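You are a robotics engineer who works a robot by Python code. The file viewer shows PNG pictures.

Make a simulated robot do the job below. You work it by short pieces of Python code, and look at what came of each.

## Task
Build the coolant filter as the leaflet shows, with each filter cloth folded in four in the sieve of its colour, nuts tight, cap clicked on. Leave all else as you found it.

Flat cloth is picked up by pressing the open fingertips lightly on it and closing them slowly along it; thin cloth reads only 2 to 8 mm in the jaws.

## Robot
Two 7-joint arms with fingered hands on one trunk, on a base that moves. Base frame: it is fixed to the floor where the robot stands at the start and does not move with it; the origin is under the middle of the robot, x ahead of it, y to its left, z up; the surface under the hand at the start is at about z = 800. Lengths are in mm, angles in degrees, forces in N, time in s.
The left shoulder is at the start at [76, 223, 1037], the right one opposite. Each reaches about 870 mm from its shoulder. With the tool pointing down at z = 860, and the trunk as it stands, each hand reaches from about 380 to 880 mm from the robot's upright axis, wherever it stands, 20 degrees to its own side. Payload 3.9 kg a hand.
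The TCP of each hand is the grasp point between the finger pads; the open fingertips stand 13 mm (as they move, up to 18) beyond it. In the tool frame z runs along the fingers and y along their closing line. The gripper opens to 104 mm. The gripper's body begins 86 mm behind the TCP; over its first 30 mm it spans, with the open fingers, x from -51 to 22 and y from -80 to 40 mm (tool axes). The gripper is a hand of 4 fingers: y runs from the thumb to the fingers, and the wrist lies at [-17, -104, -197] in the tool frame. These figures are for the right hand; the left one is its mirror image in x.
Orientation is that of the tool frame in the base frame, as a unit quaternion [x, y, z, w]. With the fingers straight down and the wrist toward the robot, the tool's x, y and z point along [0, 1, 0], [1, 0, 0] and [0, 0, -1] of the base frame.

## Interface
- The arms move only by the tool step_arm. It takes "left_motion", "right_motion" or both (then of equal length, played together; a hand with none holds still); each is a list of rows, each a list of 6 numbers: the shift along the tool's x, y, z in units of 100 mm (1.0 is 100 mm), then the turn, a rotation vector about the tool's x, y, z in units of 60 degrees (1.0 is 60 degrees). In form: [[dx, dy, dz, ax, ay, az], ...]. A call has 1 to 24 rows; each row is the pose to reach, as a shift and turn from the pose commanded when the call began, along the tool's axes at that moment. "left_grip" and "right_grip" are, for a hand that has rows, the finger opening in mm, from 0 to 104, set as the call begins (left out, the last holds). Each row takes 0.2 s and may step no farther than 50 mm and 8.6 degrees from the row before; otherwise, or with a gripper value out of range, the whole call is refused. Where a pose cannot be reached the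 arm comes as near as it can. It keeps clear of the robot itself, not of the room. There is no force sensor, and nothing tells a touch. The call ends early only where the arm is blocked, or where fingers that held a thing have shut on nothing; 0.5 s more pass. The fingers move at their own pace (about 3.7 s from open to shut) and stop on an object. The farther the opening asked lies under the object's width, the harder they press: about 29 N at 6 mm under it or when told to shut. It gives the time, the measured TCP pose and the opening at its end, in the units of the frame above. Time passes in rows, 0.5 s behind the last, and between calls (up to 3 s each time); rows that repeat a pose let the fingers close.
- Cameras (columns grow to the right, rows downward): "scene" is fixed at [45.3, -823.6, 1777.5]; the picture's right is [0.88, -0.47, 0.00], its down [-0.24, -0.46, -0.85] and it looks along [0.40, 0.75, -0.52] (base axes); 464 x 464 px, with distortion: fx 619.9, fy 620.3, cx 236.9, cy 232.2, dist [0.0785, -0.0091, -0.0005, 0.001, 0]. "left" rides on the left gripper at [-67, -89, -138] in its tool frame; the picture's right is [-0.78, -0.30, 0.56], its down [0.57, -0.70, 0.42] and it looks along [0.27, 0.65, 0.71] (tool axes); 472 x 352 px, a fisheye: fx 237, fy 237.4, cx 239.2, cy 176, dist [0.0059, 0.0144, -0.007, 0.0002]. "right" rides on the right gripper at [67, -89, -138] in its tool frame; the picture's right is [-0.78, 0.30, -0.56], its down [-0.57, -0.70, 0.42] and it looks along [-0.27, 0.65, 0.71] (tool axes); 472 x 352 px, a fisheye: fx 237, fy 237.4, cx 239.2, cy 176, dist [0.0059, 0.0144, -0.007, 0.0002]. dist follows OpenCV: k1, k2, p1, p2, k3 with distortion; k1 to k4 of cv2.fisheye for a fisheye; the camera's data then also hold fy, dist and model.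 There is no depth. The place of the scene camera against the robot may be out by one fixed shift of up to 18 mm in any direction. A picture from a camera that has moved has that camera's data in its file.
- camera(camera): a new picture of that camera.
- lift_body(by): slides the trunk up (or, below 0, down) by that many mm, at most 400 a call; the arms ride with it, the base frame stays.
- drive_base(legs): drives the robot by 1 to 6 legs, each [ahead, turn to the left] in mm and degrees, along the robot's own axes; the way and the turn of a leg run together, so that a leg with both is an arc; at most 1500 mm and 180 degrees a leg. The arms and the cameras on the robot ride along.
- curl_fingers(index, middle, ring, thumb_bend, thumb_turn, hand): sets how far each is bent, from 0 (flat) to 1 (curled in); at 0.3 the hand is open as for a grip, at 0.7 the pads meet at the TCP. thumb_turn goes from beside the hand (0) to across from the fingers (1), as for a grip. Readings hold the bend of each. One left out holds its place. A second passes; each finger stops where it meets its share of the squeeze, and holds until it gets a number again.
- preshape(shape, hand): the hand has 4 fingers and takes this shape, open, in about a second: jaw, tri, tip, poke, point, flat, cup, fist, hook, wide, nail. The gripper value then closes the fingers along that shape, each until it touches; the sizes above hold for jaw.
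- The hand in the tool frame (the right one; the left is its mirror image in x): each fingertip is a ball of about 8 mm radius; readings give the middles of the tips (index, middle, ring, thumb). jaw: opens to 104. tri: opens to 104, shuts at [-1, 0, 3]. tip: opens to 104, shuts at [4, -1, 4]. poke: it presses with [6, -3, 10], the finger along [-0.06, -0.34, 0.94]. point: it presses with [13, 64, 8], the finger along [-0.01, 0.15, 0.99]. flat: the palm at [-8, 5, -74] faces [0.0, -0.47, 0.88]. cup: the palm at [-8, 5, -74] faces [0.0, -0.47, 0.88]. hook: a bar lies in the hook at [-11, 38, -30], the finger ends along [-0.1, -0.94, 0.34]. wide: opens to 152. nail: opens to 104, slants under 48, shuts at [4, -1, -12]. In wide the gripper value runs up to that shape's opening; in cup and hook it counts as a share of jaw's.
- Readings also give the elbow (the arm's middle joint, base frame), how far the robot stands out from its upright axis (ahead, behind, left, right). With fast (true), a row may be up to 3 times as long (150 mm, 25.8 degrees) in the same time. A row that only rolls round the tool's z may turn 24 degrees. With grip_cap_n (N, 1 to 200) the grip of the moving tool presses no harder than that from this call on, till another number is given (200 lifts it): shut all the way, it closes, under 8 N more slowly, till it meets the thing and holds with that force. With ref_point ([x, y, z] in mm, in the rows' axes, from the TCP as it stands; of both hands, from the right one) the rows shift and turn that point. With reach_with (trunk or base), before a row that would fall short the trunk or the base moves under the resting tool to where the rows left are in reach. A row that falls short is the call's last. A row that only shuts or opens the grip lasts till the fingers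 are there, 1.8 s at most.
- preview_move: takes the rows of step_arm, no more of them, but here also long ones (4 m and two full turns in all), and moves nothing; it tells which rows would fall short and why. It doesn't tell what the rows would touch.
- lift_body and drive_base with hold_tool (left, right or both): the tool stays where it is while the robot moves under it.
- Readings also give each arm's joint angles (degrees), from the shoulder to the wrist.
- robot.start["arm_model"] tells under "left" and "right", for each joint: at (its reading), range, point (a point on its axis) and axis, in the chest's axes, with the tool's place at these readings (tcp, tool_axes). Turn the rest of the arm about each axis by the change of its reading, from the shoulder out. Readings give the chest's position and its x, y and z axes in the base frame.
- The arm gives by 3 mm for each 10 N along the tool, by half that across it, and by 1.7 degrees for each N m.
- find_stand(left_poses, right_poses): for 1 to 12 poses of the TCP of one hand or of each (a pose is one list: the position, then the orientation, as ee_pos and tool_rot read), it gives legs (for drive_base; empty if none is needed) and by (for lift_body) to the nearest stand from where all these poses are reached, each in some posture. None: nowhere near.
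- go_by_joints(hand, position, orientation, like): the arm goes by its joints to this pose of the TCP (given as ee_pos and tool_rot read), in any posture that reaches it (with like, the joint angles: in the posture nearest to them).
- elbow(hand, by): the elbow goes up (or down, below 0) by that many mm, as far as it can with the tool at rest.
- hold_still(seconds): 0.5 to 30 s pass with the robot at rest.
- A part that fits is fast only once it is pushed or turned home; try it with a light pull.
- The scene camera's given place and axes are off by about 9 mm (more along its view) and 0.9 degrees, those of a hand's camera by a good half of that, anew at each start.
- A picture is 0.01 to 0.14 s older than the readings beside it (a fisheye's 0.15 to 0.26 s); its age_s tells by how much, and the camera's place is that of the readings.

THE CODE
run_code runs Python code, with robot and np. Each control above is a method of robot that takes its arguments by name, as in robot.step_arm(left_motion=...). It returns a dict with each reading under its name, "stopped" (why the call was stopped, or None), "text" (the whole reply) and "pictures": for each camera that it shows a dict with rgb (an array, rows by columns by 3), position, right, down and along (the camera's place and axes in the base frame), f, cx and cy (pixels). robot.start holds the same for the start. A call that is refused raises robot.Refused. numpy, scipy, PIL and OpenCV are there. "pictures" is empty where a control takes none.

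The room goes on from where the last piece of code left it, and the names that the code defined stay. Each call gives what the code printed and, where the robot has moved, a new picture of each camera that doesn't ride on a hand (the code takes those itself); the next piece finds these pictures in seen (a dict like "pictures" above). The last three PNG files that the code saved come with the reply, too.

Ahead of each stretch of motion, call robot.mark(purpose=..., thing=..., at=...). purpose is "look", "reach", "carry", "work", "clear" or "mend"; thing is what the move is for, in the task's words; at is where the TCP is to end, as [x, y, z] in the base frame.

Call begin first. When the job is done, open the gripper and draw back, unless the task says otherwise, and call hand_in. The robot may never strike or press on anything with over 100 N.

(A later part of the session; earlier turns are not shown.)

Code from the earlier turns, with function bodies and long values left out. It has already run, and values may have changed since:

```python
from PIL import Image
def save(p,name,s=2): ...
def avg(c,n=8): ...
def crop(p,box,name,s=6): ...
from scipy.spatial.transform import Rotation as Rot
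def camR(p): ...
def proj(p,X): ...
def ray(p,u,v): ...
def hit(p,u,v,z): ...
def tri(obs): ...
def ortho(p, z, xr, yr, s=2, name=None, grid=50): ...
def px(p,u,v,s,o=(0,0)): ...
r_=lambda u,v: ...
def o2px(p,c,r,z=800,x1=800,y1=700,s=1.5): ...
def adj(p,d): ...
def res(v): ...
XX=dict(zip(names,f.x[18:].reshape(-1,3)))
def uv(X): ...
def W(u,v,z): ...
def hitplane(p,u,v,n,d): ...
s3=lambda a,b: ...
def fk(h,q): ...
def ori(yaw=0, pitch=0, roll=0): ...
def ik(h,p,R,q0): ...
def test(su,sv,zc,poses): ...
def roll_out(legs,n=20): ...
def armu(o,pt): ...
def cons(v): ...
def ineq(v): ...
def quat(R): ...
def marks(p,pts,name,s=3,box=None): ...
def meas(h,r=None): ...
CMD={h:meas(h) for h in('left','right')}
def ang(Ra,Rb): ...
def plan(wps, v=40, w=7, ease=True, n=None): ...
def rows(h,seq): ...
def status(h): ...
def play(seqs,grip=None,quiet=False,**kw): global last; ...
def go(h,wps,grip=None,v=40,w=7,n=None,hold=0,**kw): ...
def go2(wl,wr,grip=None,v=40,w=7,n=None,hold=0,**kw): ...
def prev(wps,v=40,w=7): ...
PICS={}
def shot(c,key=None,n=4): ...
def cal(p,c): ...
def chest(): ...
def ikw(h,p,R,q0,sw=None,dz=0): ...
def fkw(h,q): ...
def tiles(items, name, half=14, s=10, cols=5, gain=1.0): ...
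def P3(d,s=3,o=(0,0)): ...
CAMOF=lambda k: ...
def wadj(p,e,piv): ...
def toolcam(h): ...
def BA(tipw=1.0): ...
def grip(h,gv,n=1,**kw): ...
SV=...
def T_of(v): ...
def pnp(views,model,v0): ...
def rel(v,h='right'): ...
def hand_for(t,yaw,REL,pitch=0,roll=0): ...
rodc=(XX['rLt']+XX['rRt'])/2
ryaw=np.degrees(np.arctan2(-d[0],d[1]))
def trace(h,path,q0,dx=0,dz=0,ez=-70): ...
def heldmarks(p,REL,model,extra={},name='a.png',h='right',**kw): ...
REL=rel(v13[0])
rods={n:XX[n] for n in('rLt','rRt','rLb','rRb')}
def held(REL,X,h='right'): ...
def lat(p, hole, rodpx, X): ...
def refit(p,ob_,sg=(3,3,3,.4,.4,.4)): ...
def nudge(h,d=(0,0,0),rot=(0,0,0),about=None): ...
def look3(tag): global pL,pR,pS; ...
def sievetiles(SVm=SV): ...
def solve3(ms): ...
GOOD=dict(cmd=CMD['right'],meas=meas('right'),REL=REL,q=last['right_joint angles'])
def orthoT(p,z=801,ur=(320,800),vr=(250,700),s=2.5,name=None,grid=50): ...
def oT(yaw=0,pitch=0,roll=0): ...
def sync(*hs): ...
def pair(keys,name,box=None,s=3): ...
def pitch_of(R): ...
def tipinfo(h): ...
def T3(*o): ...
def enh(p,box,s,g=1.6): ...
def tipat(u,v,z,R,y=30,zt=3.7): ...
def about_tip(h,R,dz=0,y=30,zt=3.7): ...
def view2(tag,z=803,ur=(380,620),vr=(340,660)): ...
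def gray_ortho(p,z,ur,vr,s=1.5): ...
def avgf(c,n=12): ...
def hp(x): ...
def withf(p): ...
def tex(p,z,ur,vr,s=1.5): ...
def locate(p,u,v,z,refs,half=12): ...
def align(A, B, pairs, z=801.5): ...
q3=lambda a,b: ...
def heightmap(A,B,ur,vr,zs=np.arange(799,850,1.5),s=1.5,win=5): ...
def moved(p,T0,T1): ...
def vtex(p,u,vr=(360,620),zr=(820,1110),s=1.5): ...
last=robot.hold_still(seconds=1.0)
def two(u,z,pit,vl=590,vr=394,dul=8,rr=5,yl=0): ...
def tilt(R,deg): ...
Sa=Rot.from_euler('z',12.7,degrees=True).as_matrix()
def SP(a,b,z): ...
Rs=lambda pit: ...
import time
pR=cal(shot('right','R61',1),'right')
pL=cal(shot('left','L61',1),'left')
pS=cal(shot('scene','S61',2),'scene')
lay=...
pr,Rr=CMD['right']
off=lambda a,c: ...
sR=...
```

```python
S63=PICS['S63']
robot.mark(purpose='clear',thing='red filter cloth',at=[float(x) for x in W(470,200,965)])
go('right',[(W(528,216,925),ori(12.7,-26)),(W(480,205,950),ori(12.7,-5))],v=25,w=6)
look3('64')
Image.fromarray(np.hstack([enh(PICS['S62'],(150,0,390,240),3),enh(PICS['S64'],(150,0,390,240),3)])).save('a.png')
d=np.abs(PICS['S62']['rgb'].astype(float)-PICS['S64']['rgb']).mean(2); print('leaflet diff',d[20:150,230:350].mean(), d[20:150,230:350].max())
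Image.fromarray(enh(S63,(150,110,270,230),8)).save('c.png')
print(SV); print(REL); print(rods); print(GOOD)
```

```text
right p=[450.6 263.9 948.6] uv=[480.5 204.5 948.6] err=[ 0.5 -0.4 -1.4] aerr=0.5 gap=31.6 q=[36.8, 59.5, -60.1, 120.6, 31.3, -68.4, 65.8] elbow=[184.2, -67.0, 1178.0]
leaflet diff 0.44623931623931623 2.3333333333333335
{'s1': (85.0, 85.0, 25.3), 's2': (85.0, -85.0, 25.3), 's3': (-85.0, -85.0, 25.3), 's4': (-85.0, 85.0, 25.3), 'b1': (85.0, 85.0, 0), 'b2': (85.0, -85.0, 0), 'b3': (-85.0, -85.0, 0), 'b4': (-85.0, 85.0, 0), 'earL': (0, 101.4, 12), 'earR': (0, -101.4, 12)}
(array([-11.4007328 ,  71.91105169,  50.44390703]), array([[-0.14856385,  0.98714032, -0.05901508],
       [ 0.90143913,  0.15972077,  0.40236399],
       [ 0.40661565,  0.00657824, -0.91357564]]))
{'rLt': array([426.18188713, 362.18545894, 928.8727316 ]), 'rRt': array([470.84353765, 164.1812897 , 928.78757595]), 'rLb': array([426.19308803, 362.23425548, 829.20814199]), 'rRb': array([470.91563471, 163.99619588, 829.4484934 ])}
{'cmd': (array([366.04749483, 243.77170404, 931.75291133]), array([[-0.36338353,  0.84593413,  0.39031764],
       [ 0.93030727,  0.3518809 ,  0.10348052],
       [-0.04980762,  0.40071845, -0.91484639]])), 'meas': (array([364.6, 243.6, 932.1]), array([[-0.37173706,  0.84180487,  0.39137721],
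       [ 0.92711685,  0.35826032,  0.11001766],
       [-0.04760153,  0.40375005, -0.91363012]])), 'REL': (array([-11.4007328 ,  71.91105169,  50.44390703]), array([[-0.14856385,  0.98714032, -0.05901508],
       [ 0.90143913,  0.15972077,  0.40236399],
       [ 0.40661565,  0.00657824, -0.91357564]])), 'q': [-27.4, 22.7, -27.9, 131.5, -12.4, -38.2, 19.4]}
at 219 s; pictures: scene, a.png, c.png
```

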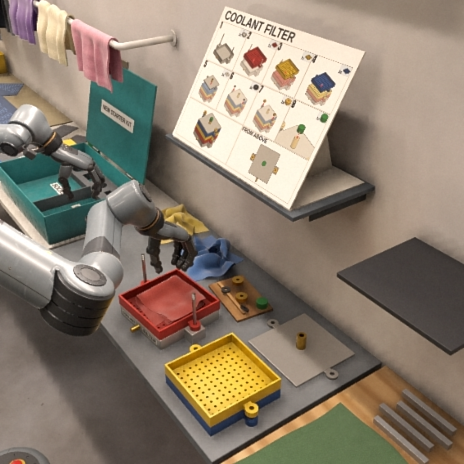

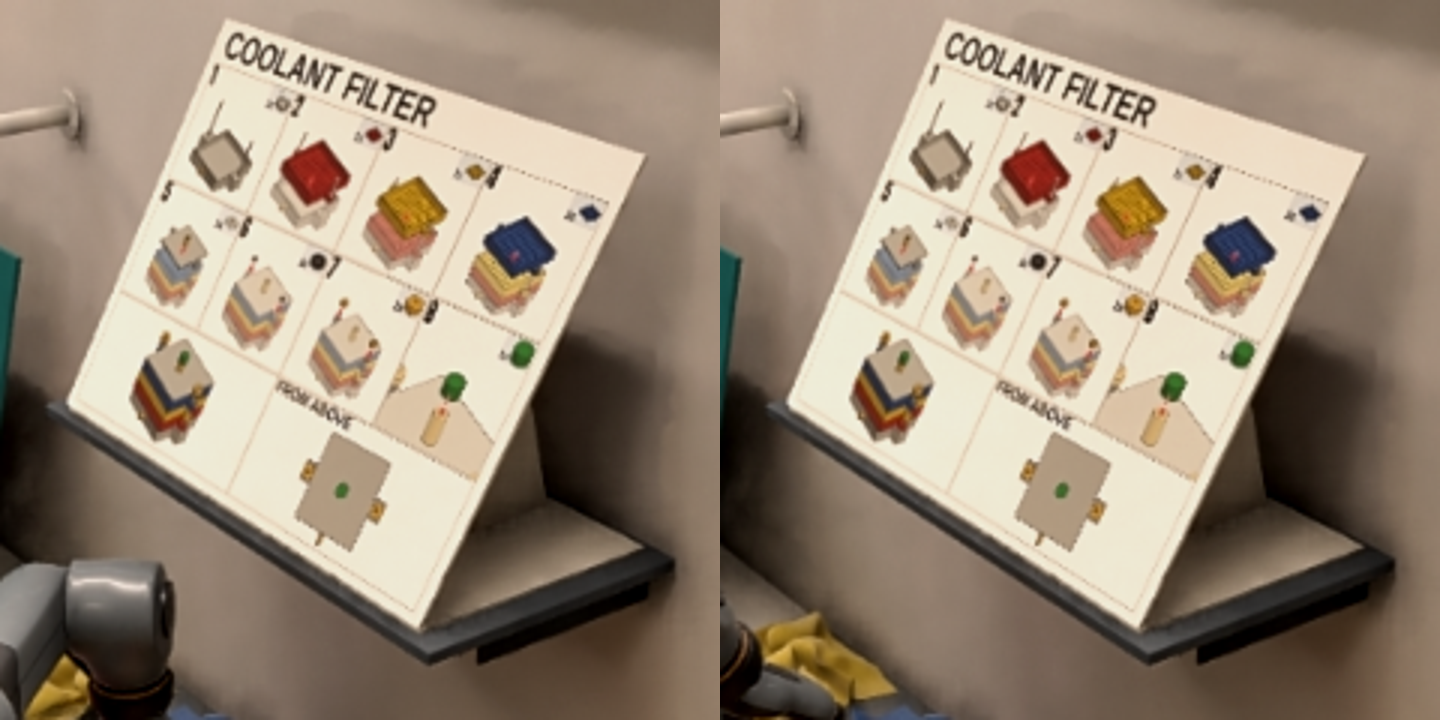

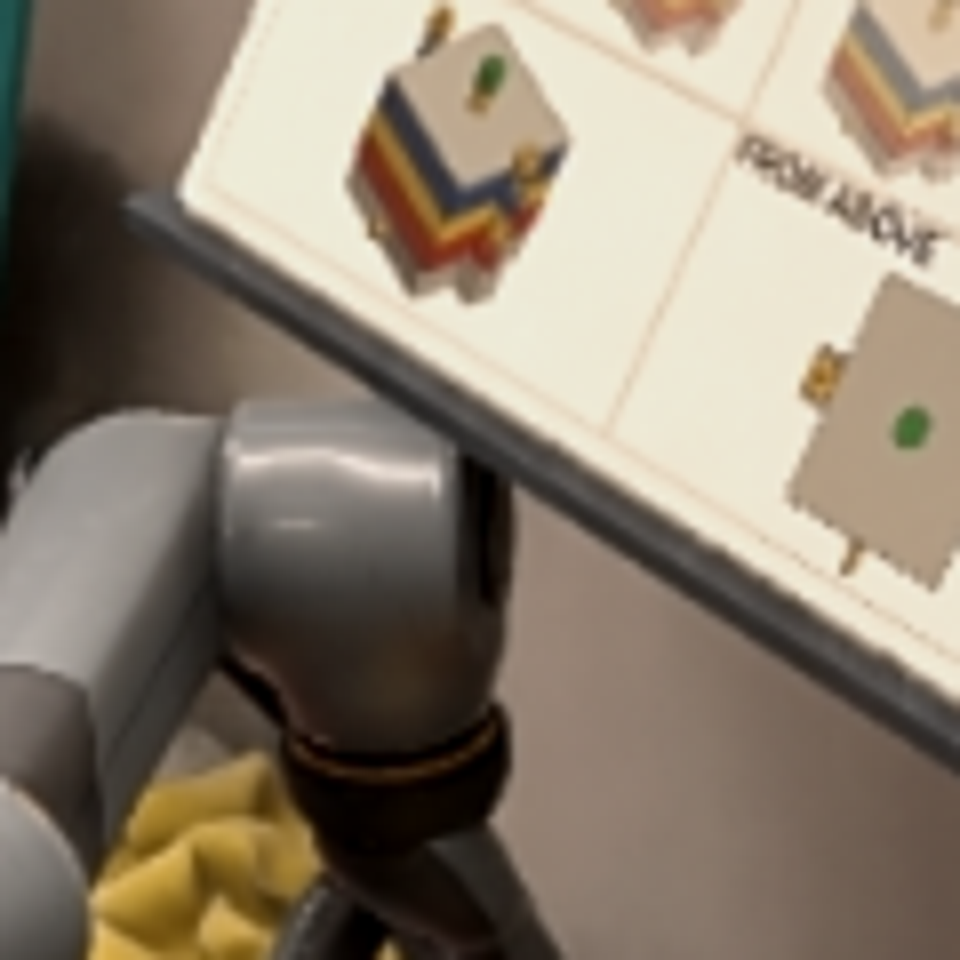

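```python
BOX={'shelf':((582,800),(-102,353),(1180,1600)),'dshelf':((588,800),(-700,-227),(1120,1145)),'teal':((363,655),(678,1100),(780,897)),'teallid':((655,740),(678,1100),(780,1190)),'wall':((778,900),(-900,1500),(0,2000)),'towels':((603,800),(680,1500),(1190,1400)),
 'rodL':((464,472),(301,309),(800,930)),'rodR':((483,491),(99,107),(800,930))}
def bdist(X,b):
    q=uv(X); return np.linalg.norm([max(b[i][0]-q[i],0,q[i]-b[i][1]) for i in range(3)])
def clear(h,seq):
    m=1 if h=='right' else -1
    balls={'wrist':([-17*m,-104,-197],52),'flange':([-14*m,-62,-135],42),'cam':([67*m,-92,-142],26),'knuckle':([-12*m,45,-72],34),'thumbbase':([0,-45,-80],26)}
    worst={}
    for p,R in seq:
        for n,(x,r) in balls.items():
            X=p+R@np.array(x,float)
            for bn,b in list(BOX.items())+[('table',((333,780),(-200,645),(700,801)))]:
                d=bdist(X,b)-r
                if d<worst.get((n,bn),99): worst[(n,bn)]=round(d)
    return {k:v for k,v in worst.items() if v<18}
def chk(wps,v=30,w=7):
    s=plan(wps,v,w)
    for h in s: print(h,'close:',clear(h,s[h]))
    prev(wps,v,w)
print(clear('right',[(W(543.4,217.2,932),ori(12.7,-33))]))
save(pR,'b.png',3)
Image.fromarray(orthoT(pR,838,ur=(380,580),vr=(100,310),s=4,grid=20)).save('a.png')
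```

```text
{('wrist', 'shelf'): -21}
at 219 s; pictures: b.png, a.png
```

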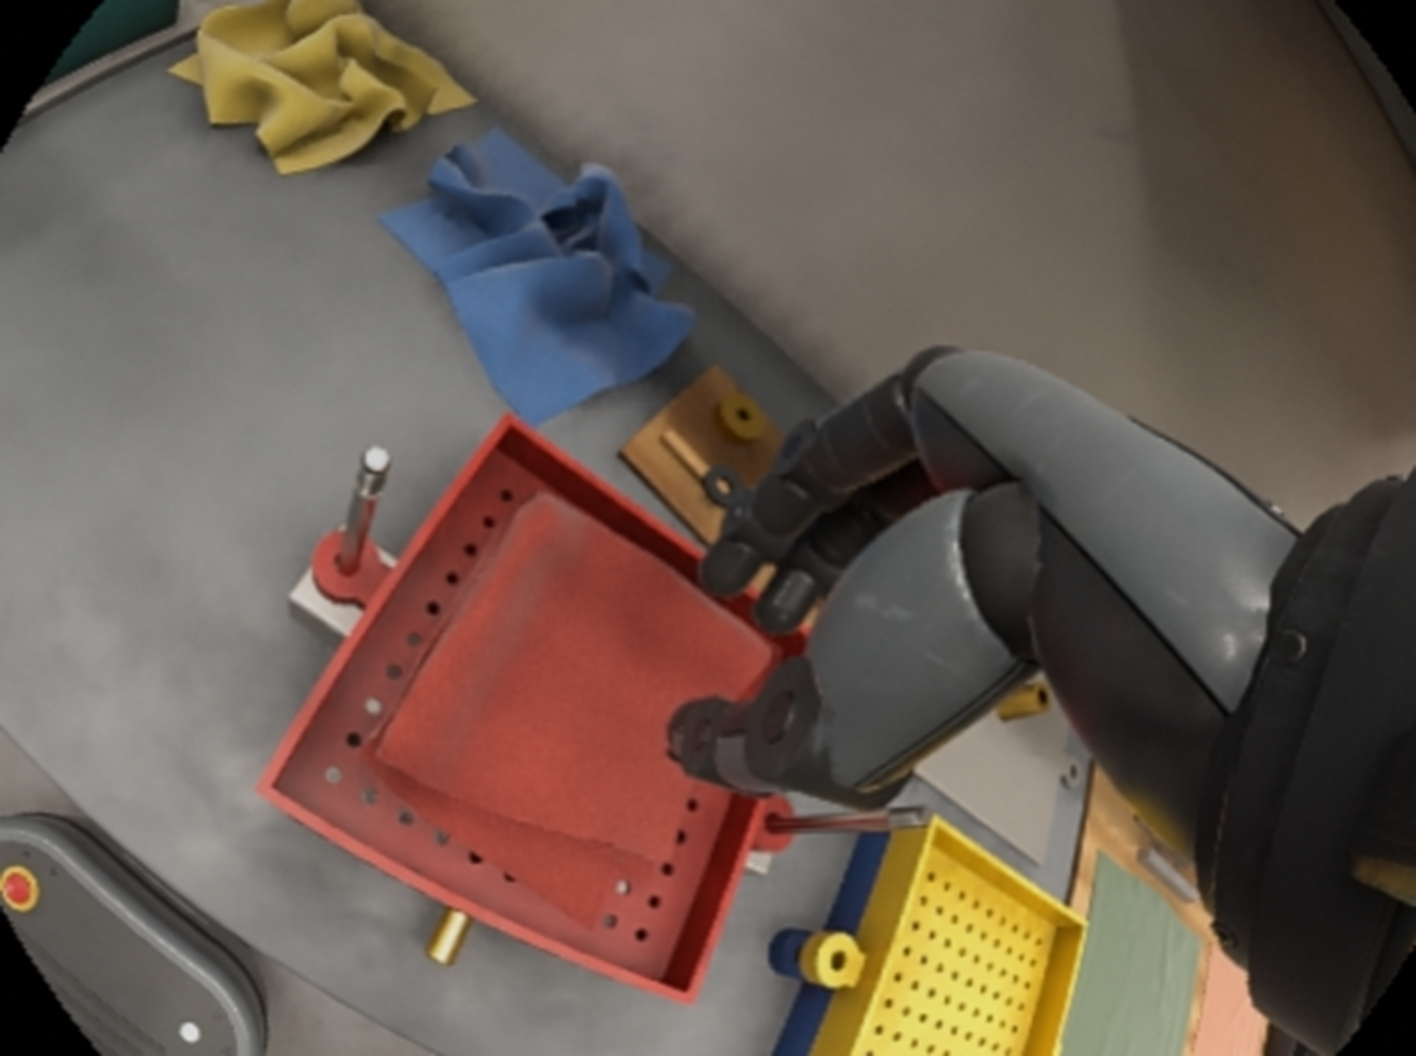

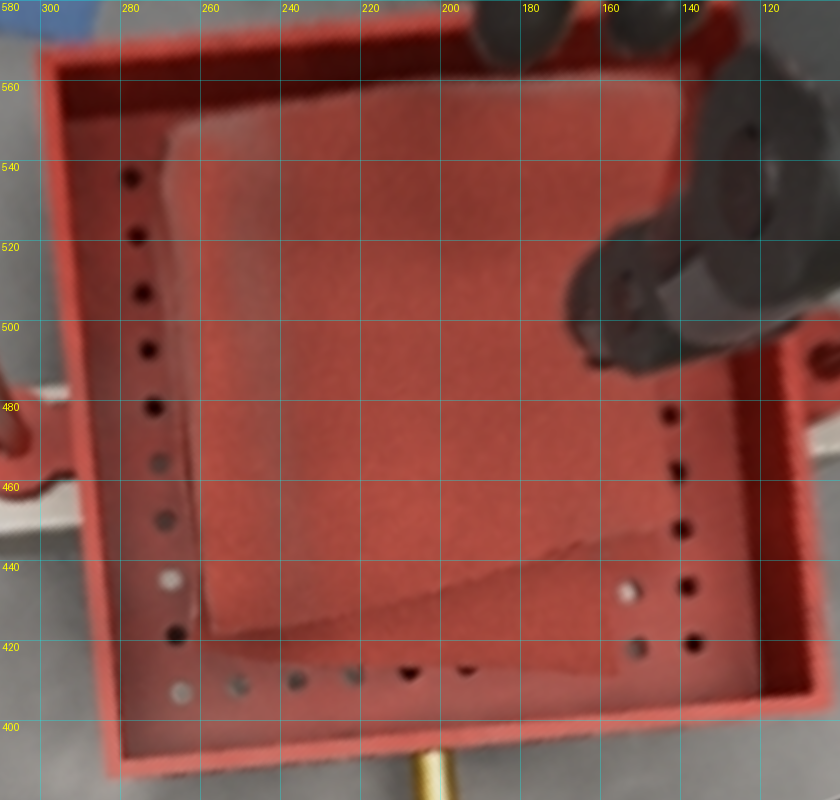

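```python
Image.fromarray(np.hstack([enh(PICS['L59'],(255,65,355,175),7),enh(PICS['R59'],(170,220,270,330),7)])).save('a.png')
Image.fromarray(np.hstack([enh(PICS['R63'],(150,270,230,330),10),enh(PICS['L63'],(400,20,450,80),10)])).save('b.png')
```

```text
at 219 s; pictures: a.png, b.png
```

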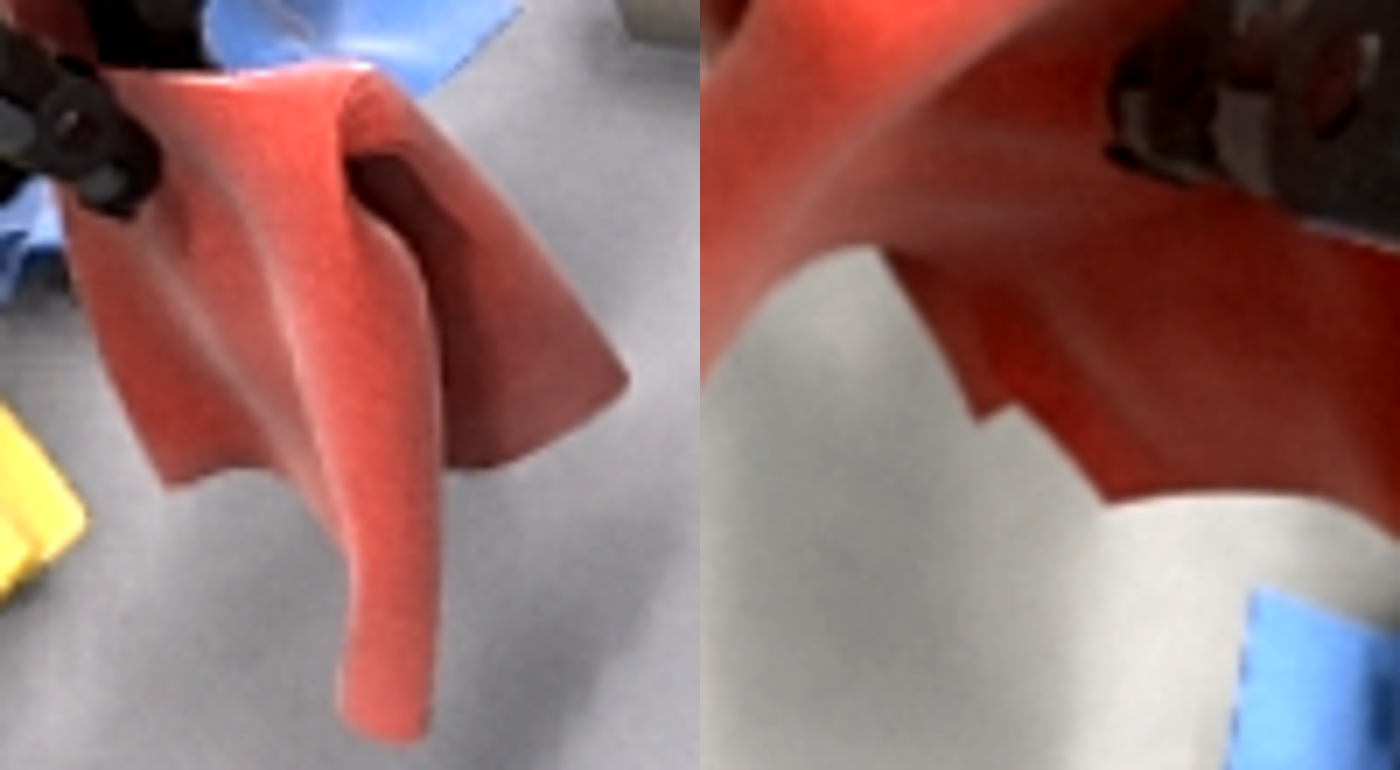

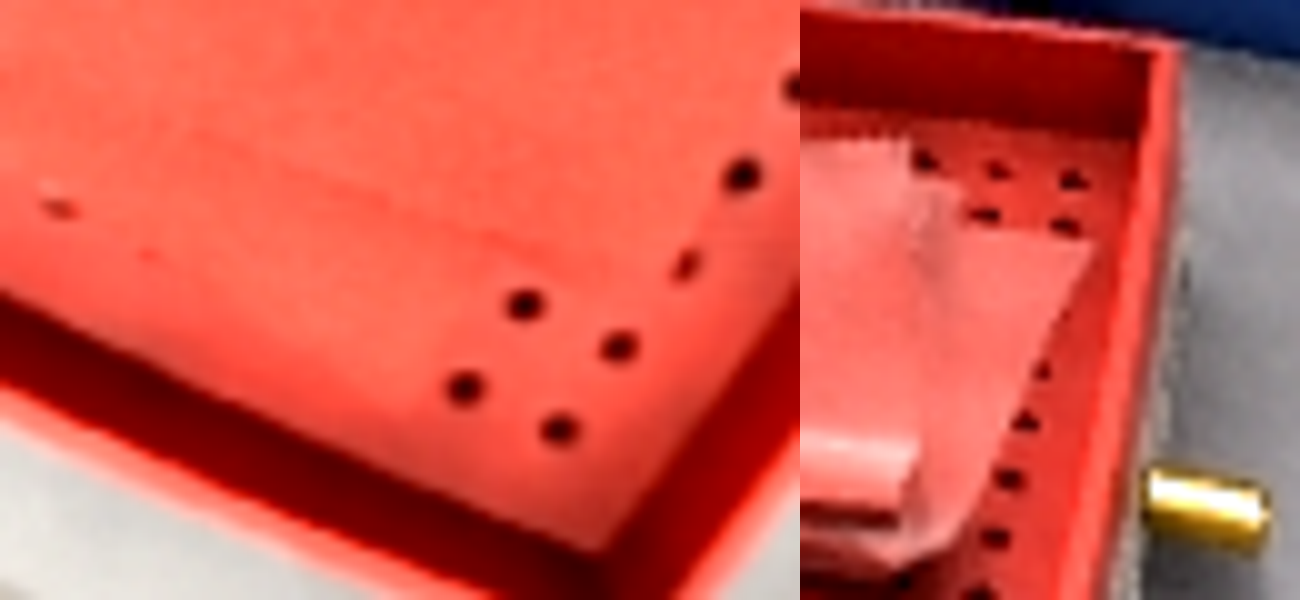

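```python
R60=cal(PICS['R60'],'right')
v0=np.array([453.6,-7,826.3,7.6,0,0])
pS=cal(PICS['S64'],'scene')
t_,R_=T_of(v0)
it=[('R60 '+n,R60,proj(R60,t_+R_@np.array(SV[n]))[0]) for n in ('s2','s3','s4')]+[('R64 '+n,pR,proj(pR,t_+R_@np.array(SV[n]))[0]) for n in ('s1','s2')]+[('S '+n,pS,proj(pS,t_+R_@np.array(SV[n]))[0]) for n in ('s1','s2','s3','s4','b3')]
tiles(it,'a.png',half=10,s=14,cols=5)
G=hand_for(v0[:3],v0[3],REL); print(uv(G[0]),pitch_of(G[1]))
wp=[(W(410,160,975),oT(8,8)),(W(362,0,945),G[1]),(G[0]+[0,0,45],G[1])]
chk({'right':wp}); chk({'right':wp+[G]})
```

```text
[362.  -65.6 842.8] [10.35 23.73 -3.7 ]
right close: {}
13 rows; every row is in reach
right fingertips at the last pose, as now bent (base frame): [[386.0, -5.0, 892.0], [392.0, -24.0, 893.0], [396.0, -43.0, 898.0], [347.0, -26.0, 875.0]]
right close: {}
14 rows; every row is in reach
right fingertips at the last pose, as now bent (base frame): [[386.0, -5.0, 847.0], [392.0, -24.0, 848.0], [396.0, -43.0, 853.0], [347.0, -26.0, 830.0]]
at 219 s; pictures: scene, a.png
```

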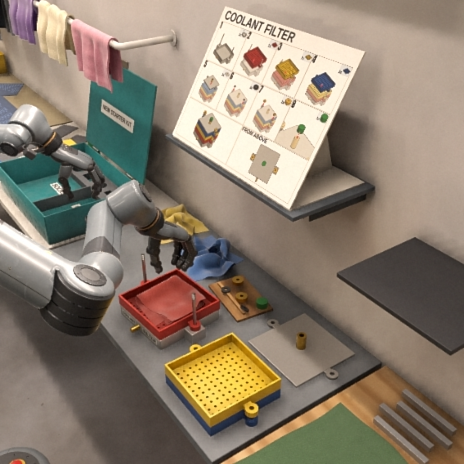

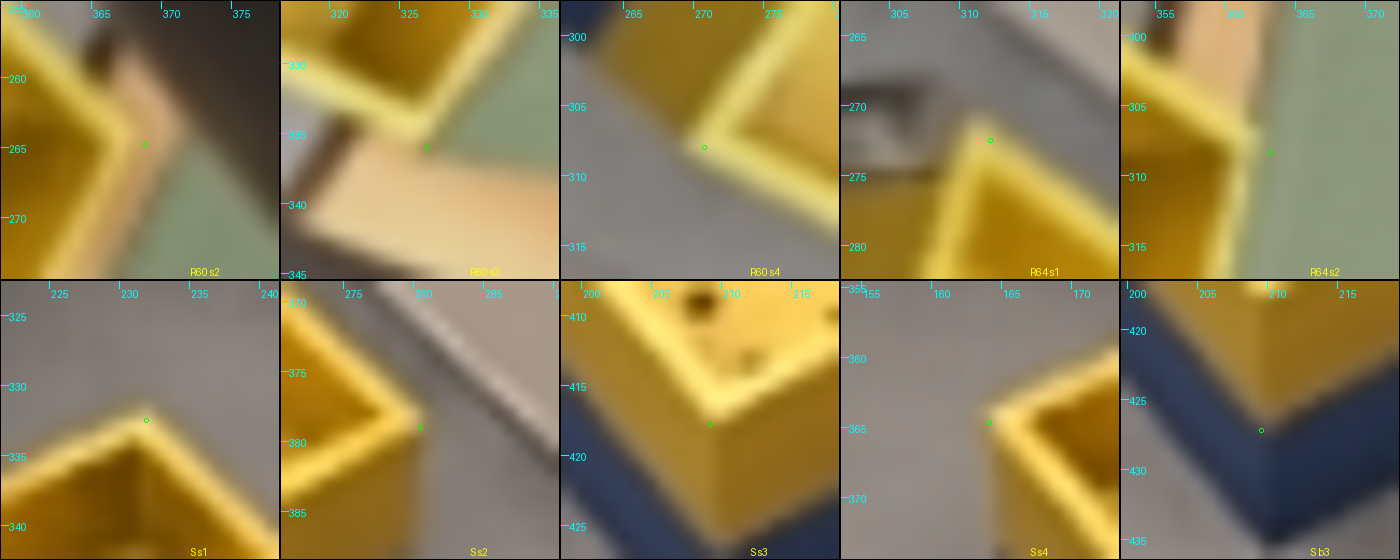

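```python
v0=np.array([453.6,-6,826.3,7.6,0,0]); G=hand_for(v0[:3],v0[3],REL)
robot.mark(purpose='reach',thing='yellow sieve',at=[float(x) for x in G[0]])
go('right',[wp[0],wp[1],(G[0]+[0,0,32],G[1])],v=35,hold=1)
look3('65'); t_,R_=T_of(v0)
marks(pR,{n:t_+R_@np.array(SV[n]) for n in SV},'a.png',3)
```

```text
right p=[366.9 -17.4 873.7] uv=[361.7 -63.9 873.7] err=[-0.5  0.7 -1.1] aerr=0.6 gap=31.6 q=[3.8, 98.6, -64.2, 102.7, -89.1, -31.6, 172.4] elbow=[48.1, -152.0, 1308.1]
at 223 s; pictures: scene, a.png
```

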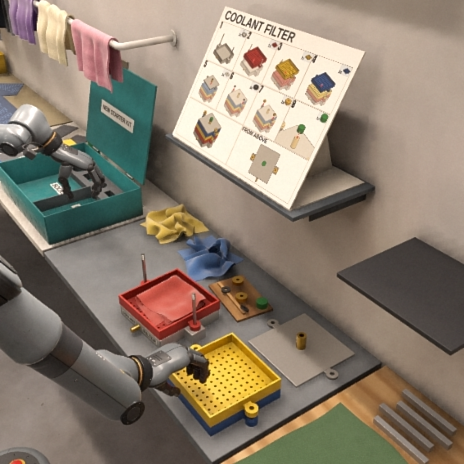

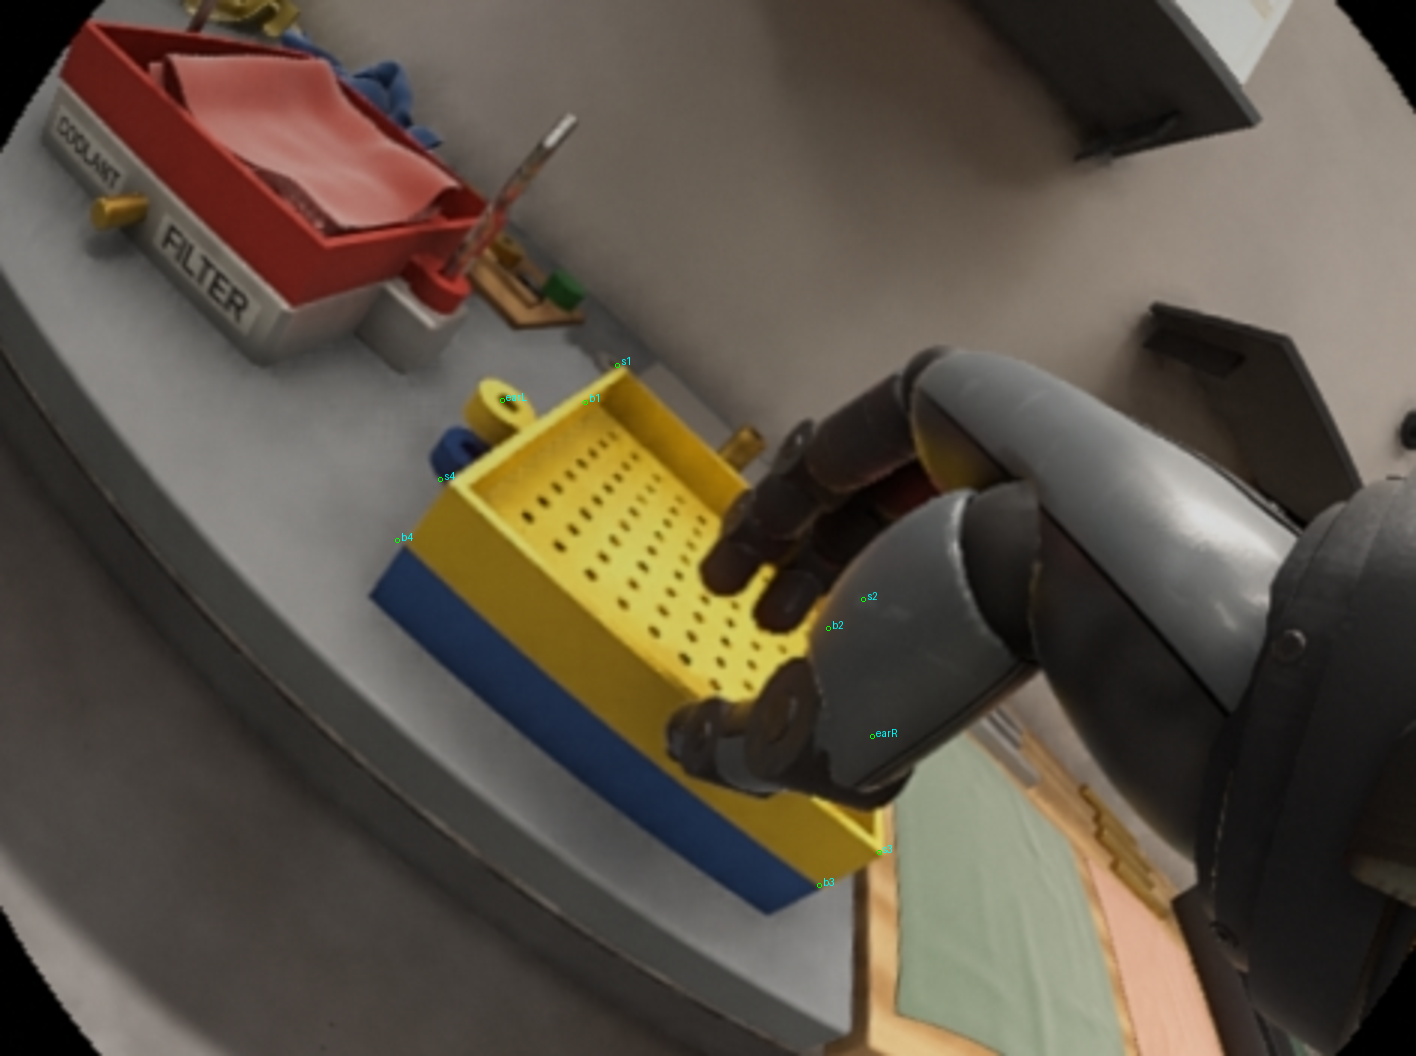

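```python
ob=P3({'s1':(623,368),'s4':(448,485),'b4':(405,546),'s3':(884,850),'b3':(823,885),'earL':(507,403)})
vy,e=pnp([(pR,ob)],SV,v0); print(vy.round(2),e)
G=hand_for([vy[0],vy[1],826.3],vy[3],REL); print(uv(G[0]))
Hv=hand_for([rodc[0],rodc[1],945],ryaw,REL); Dn=hand_for([rodc[0],rodc[1],857],ryaw,REL)
car=[G,(G[0]+[0,0,60],G[1]),(G[0]+[0,25,125],G[1]),(Hv[0]+[0,-60,8],Hv[1]),Hv]
chk({'right':car}); chk({'right':car+[Dn]})
print([ (j['range']) for j in robot.start['arm_model']['right']['joints']] if 'joints' in robot.start['arm_model']['right'] else robot.start['arm_model']['right'])
```

```text
[455.98  -7.9  826.39   7.6   -0.4   -0.34] 0.2845966175204346
[364.3 -66.8 842.8]
right close: {}
15 rows; right hand would fall short: row 4 (row 4: joint 7 at its end (1 is at the shoulder); short by 11.0 mm and 1.0 degrees; another posture of the arm reaches the last pose; with reach_with the robot looks for a place from which the rows are in reach)
right fingertips at the last pose, as now bent (base frame): [[382.0, 260.0, 965.0], [389.0, 241.0, 967.0], [395.0, 222.0, 971.0], [345.0, 235.0, 948.0]]
right close: {}
18 rows; right hand would fall short: row 4 (row 4: joint 7 at its end (1 is at the shoulder); short by 11.0 mm and 1.0 degrees; another posture of the arm reaches the last pose; with reach_with the robot looks for a place from which the rows are in reach)
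right fingertips at the last pose, as now bent (base frame): [[381.0, 260.0, 877.0], [389.0, 241.0, 879.0], [394.0, 222.0, 883.0], [344.0, 234.0, 860.0]]
{'at': [92.12, 54.88, -63.3, 86.1, -107.32, 81.53, -128.73], 'range': [[-66.0, 170.0], [-23.0, 147.0], [-147.0, 147.0], [2.0, 144.0], [-164.0, 164.0], [-115.0, 115.0], [-172.0, 172.0]], 'point': [[69.8, -153.6, 0.1], [90.3, -216.9, 20.4], [158.9, -266.8, 38.5], [334.8, -359.0, 87.9], [420.6, -293.4, 121.2], [516.8, -75.8, 151.3], [549.7, -75.7, 107.2]], 'axis': [[-0.0001, -0.9554, 0.2954], [0.0372, -0.2952, -0.9547], [0.7908, -0.5754, 0.2087], [-0.3078, -0.079, 0.9482], [0.5816, 0.7731, 0.2532], [-0.6273, 0.6244, -0.4655], [0.5979, 0.0031, -0.8015]], 'slides': [False, False, False, False, False, False, False], 'tcp': [620.3, -58.4, -45.8], 'tool_axes': [[-0.0032, 1.0, 0.0015], [1.0, 0.0032, -0.0049], [-0.0049, 0.0015, -1.0]]}
at 223 s; pictures: scene
```

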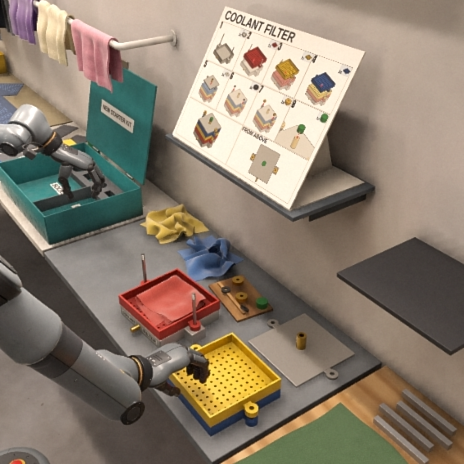

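```python
q=np.array(last['right_joint angles']); t,R=meas('right')
for ez in (1280,1240,1200,1160,1120,1080,1040,1000):
    q,e,el=ikw('right',t,R,q,sw=ez); print(ez,q.round(0),round(e,1),el.round(0))
for nm,P_ in [('lift',car[2]),('mid',car[3]),('Hv',Hv),('Dn',Dn)]:
    q,e,el=ikw('right',*P_,q,sw=1050); print(nm,q.round(0),round(e,1),el.round(0))
```

```text
1280 [-17.  94. -40. 103. -91. -27. 169.] 5.0 [  22. -156. 1291.]
1240 [-25.  91. -29. 102. -94. -23. 169.] 5.6 [   4. -157. 1278.]
1200 [-29.  87. -23. 102. -97. -20. 169.] 6.5 [  -9. -156. 1268.]
1160 [-31.  85. -19. 102. -99. -17. 169.] 7.5 [ -19. -155. 1259.]
1120 [ -33.   82.  -16.  102. -101.  -15.  169.] 8.6 [ -27. -154. 1252.]
1080 [ -34.   81.  -14.  102. -103.  -14.  169.] 9.6 [ -34. -152. 1245.]
1040 [ -34.   79.  -12.  102. -104.  -12.  169.] 10.7 [ -40. -151. 1240.]
1000 [ -35.   77.  -10.  103. -105.  -11.  169.] 11.7 [ -45. -149. 1234.]
lift [ -31.   19.   29.  117. -110.   48.  130.] 0.0 [-126.   22. 1050.]
mid [ -31.   22.    6.  132. -140.   42.  159.] 0.0 [-122.   19. 1050.]
Hv [ -28.   18.   -4.  134. -156.   44.  169.] 0.1 [-108.   38. 1036.]
Dn [ -28.   21.   -9.  120. -157.   28.  169.] 0.1 [-109.   27. 1040.]
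at 223 s; pictures: none, as the robot has not moved
```

```python
q0=np.array(last['right_joint angles'])
dz=110
def vp(P_,d): return (P_[0]-[0,0,d],P_[1])
seq=[G,vp((G[0]+[0,0,112],G[1]),dz),vp((G[0]+[0,40,120],G[1]),dz),vp((Hv[0]+[0,-60,4],Hv[1]),dz),vp(Hv,dz)]
prev({'right':seq},v=25); prev({'right':seq+[vp(Dn,dz)]},v=25)
q=q0
for P_ in seq+[vp(Dn,dz)]:
    q,e,el=ikw('right',*P_,q); print(q.round(0),round(e,1),el.round(0))
```

```text
13 rows; every row is in reach
right fingertips at the last pose, as now bent (base frame): [[381.0, 260.0, 855.0], [388.0, 241.0, 856.0], [394.0, 222.0, 861.0], [344.0, 234.0, 838.0]]
17 rows; every row is in reach
right fingertips at the last pose, as now bent (base frame): [[381.0, 259.0, 767.0], [388.0, 241.0, 768.0], [394.0, 222.0, 773.0], [344.0, 234.0, 750.0]]
[  2.  92. -62.  98. -89. -31. 169.] 9.0 [  47. -153. 1275.]
[  1.  92. -61.  98. -89. -31. 169.] 9.0 [  46. -153. 1276.]
[  1.  92. -61. 103. -84. -30. 162.] 0.0 [  46. -153. 1272.]
[  9.  75. -70. 114. -55. -38. 118.] 0.0 [  69. -132. 1194.]
[ 13.  66. -74. 114. -48. -45. 107.] 0.0 [  86. -107. 1152.]
[ 13.  55. -76.  95. -61. -41. 120.] 0.0 [  88.  -76. 1109.]
at 223 s; pictures: scene
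```

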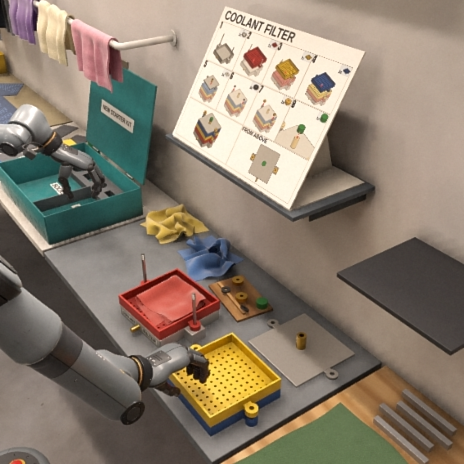

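```python
go('right',G,v=14,hold=0)
grip('right',0,n=7)
robot.mark(purpose='carry',thing='yellow sieve',at=[float(x) for x in Dn[0]])
go('right',(G[0]+[0,0,26],G[1]),v=7,hold=1)
look3('66')
heldmarks(PICS['R66'],REL,SV,name='a.png'); crop(pS,(140,300,320,450),'c.png',6); print(last['right_fingertips'])
```

```text
right p=[369.8 -18.9 841.9] uv=[364.4 -65.7 841.9] err=[ 0.   1.1 -0.9] aerr=0.9 gap=31.6 q=[12.7, 93.4, -75.0, 97.1, -89.7, -33.4, 172.2] elbow=[62.0, -150.0, 1282.9]
right p=[369.8 -19.  841.5] uv=[364.4 -65.8 841.5] err=[ 0.   1.  -1.3] aerr=0.9 gap=0.0 q=[12.7, 93.5, -75.0, 97.1, -89.7, -33.2, 172.3] elbow=[61.8, -149.7, 1283.8]
right p=[369.3 -19.2 867.7] uv=[363.9 -66.  867.7] err=[-0.5  0.8 -1.1] aerr=0.7 gap=0.0 q=[5.8, 98.1, -66.2, 101.8, -89.4, -31.3, 172.7] elbow=[49.9, -152.1, 1303.9]
[[6.9, 6.6, 4.7], [-10.9, 4.0, 3.8], [-30.4, 2.0, -0.2], [-0.1, -8.6, 2.3]]
at 229 s; pictures: scene, a.png, c.png
```

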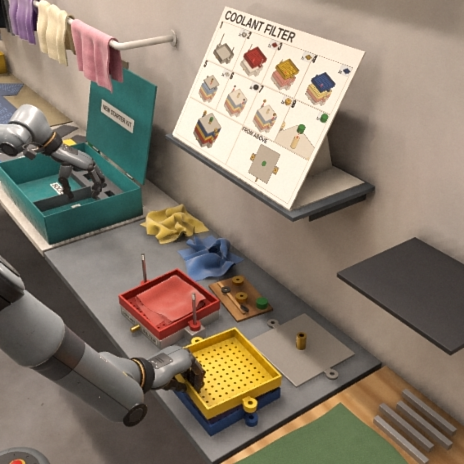

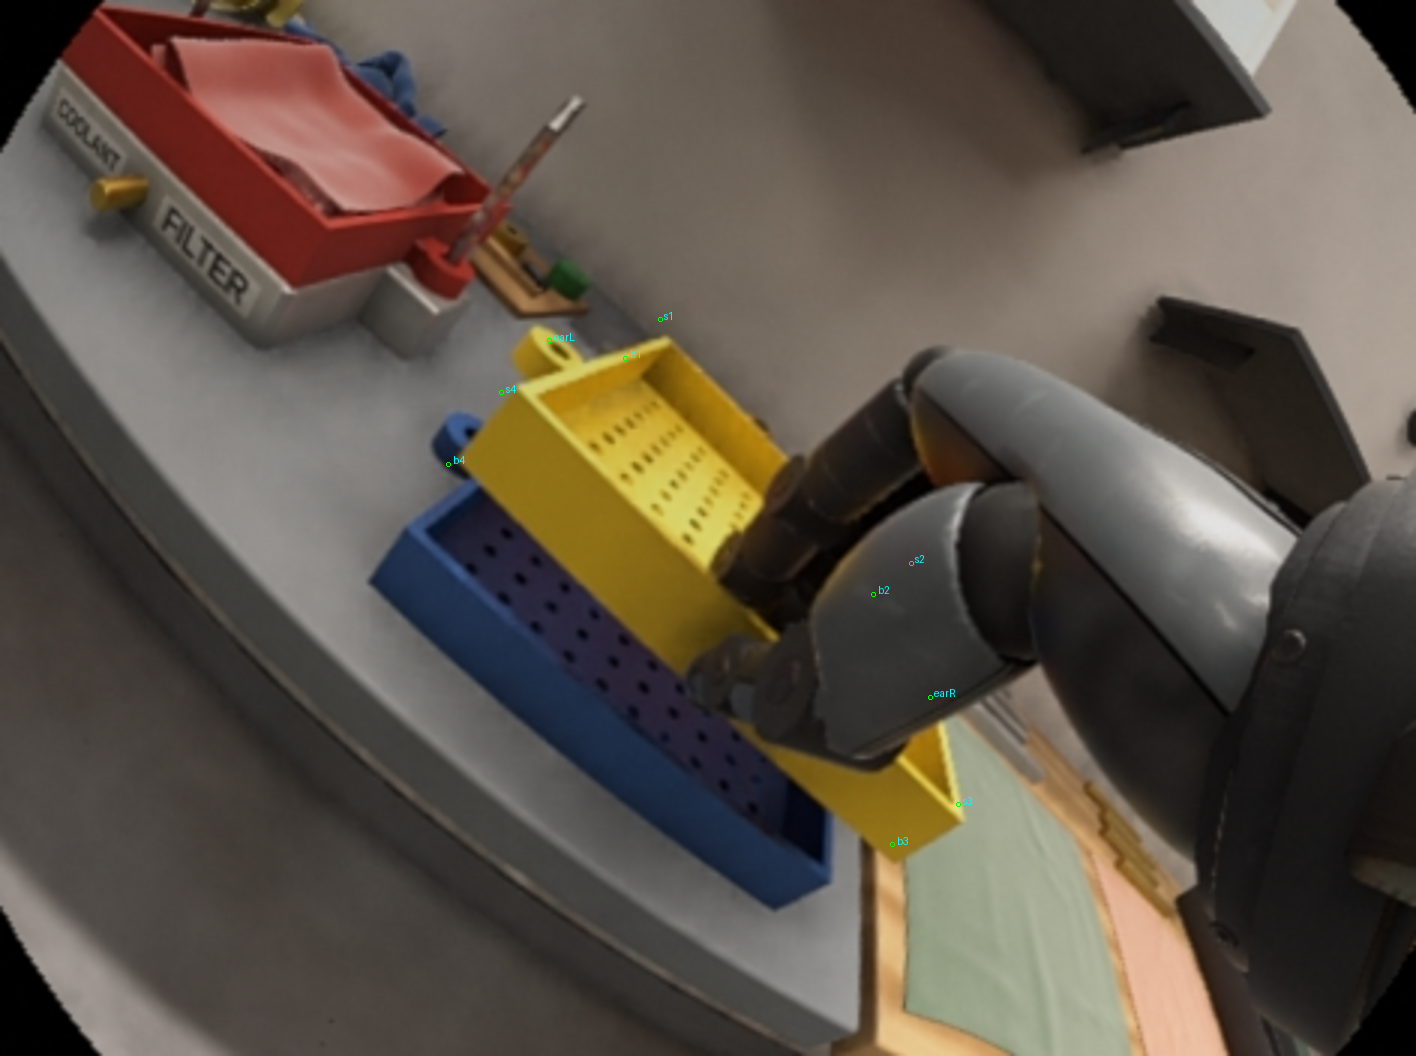

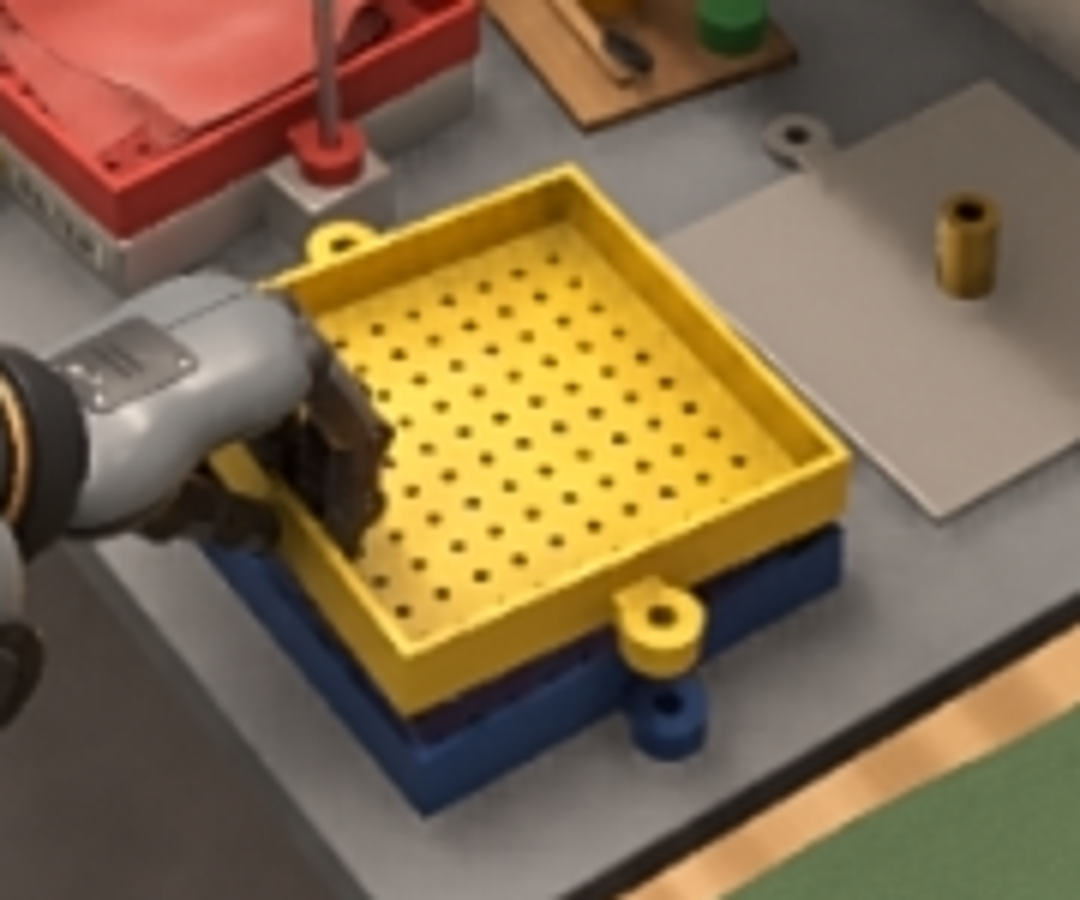

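```python
oldL=CMD['left']; oldR=CMD['right']
last=robot.lift_body(by=100); print(last['stopped'],last['chest position'])
sync('left','right'); print(status('right'))
look3('67')
t,R=meas('right'); v1=np.r_[t+R@REL[0],Rot.from_matrix(R@REL[1]).as_euler('ZYX',degrees=True)]
ob=P3({'s1':(668,337),'s4':(520,385),'b4':(462,457),'s3':(965,820),'b3':(898,863),'earL':(560,350)})
vy,e=pnp([(pR,ob)],SV,v1); t_,R_=T_of(vy)
it=[('R '+n,pR,proj(pR,t_+R_@np.array(SV[n]))[0]) for n in ('s1','s4','b4','s3','b3','earL')]+[('S '+n,pS,proj(pS,t_+R_@np.array(SV[n]))[0]) for n in ('s1','s2','s3','b2','b3','earR')]
tiles(it,'a.png',half=9,s=13,cols=6); print(vy.round(2),e)
```

```text
None [-93.1, 347.6, 1389.2]
right p=[369.7 -19.2 967.1] uv=[364.3 -66.  967.1] err=[0. 0. 0.] aerr=0.0 gap=0.0 q=[6.3, 97.8, -66.7, 101.6, -89.4, -31.4, 172.6] elbow=[51.0, -152.0, 1403.1]
[452.87 -12.95 947.92   5.13   3.16   0.88] 0.24082241173525762
at 230 s; pictures: scene, a.png
```

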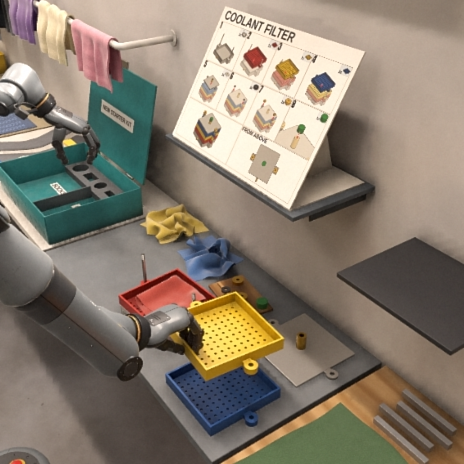

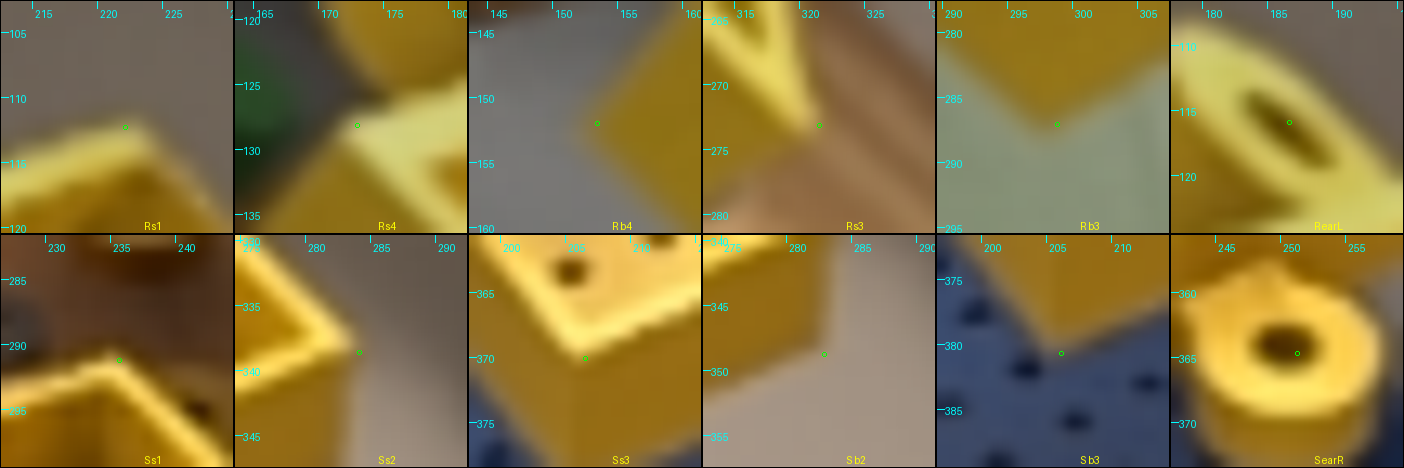

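```python
ob={'s1':(222.3,112.2),'s4':(172.3,128.1),'b4':(152.5,152.2),'s3':(321.3,273.2),'b3':(297.7,287.6),'earL':(186.6,116.4)}
vy,e=pnp([(pR,{k:np.array(x) for k,x in ob.items()})],SV,vy); print(vy.round(2),e)
REL_red=REL; REL=rel(vy)
Hv=hand_for([rodc[0],rodc[1],942],ryaw,REL); print(uv(Hv[0]),pitch_of(Hv[1]))
p0,R0=CMD['right']
wr=[(p0+[0,50,8],Rot.from_matrix([R0,Hv[1]]).mean().as_matrix()),(Hv[0]+[0,-50,9],Hv[1]),Hv]
Lo=(W(440,560,985),ori(-15)); pl,Rl=CMD['left']
wl=[(pl*.7+Lo[0]*.3,Rl),(pl*.2+Lo[0]*.8,Lo[1]),Lo]
chk({'left':wl,'right':wr},v=30)
robot.mark(purpose='carry',thing='yellow sieve',at=[float(x) for x in Hv[0]+[0,0,-85]])
go2(wl,wr,v=28,hold=2)
look3('68'); sievetiles(); heldmarks(PICS['R68'],REL,SV,{k:XX[k] for k in('rLt','rRt')},name='b.png')
```

```text
[452.76 -12.85 947.71   4.86   2.95   0.79] 0.2620984728755528
[394.4 197.  957.1] [18.7  25.93 -5.78]
left close: {}
right close: {}
10 rows; every row is in reach
left fingertips at the last pose, as now bent (base frame): [[391.0, 596.0, 981.0], [395.0, 615.0, 981.0], [402.0, 635.0, 984.0], [334.0, 620.0, 982.0]]
right fingertips at the last pose, as now bent (base frame): [[371.0, 255.0, 957.0], [375.0, 238.0, 957.0], [380.0, 219.0, 961.0], [360.0, 243.0, 952.0]]
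left p=[364.9 611.9 984.9] uv=[439.7 560.6 984.9] err=[-0.4  0.5 -0.1] aerr=0.4 gap=43.2 q=[0.4, 55.4, -33.8, 121.9, 25.9, -52.2, 30.4] elbow=[-44.9, 807.1, 1212.9]
right p=[366.2 246.2 957.7] uv=[394.5 197.7 957.7] err=[0.  0.6 0.6] aerr=0.2 gap=0.0 q=[12.4, 65.4, -72.7, 113.4, -52.2, -43.4, 107.3] elbow=[84.0, -107.9, 1251.9]
at 233 s; pictures: scene, a.png, b.png
```

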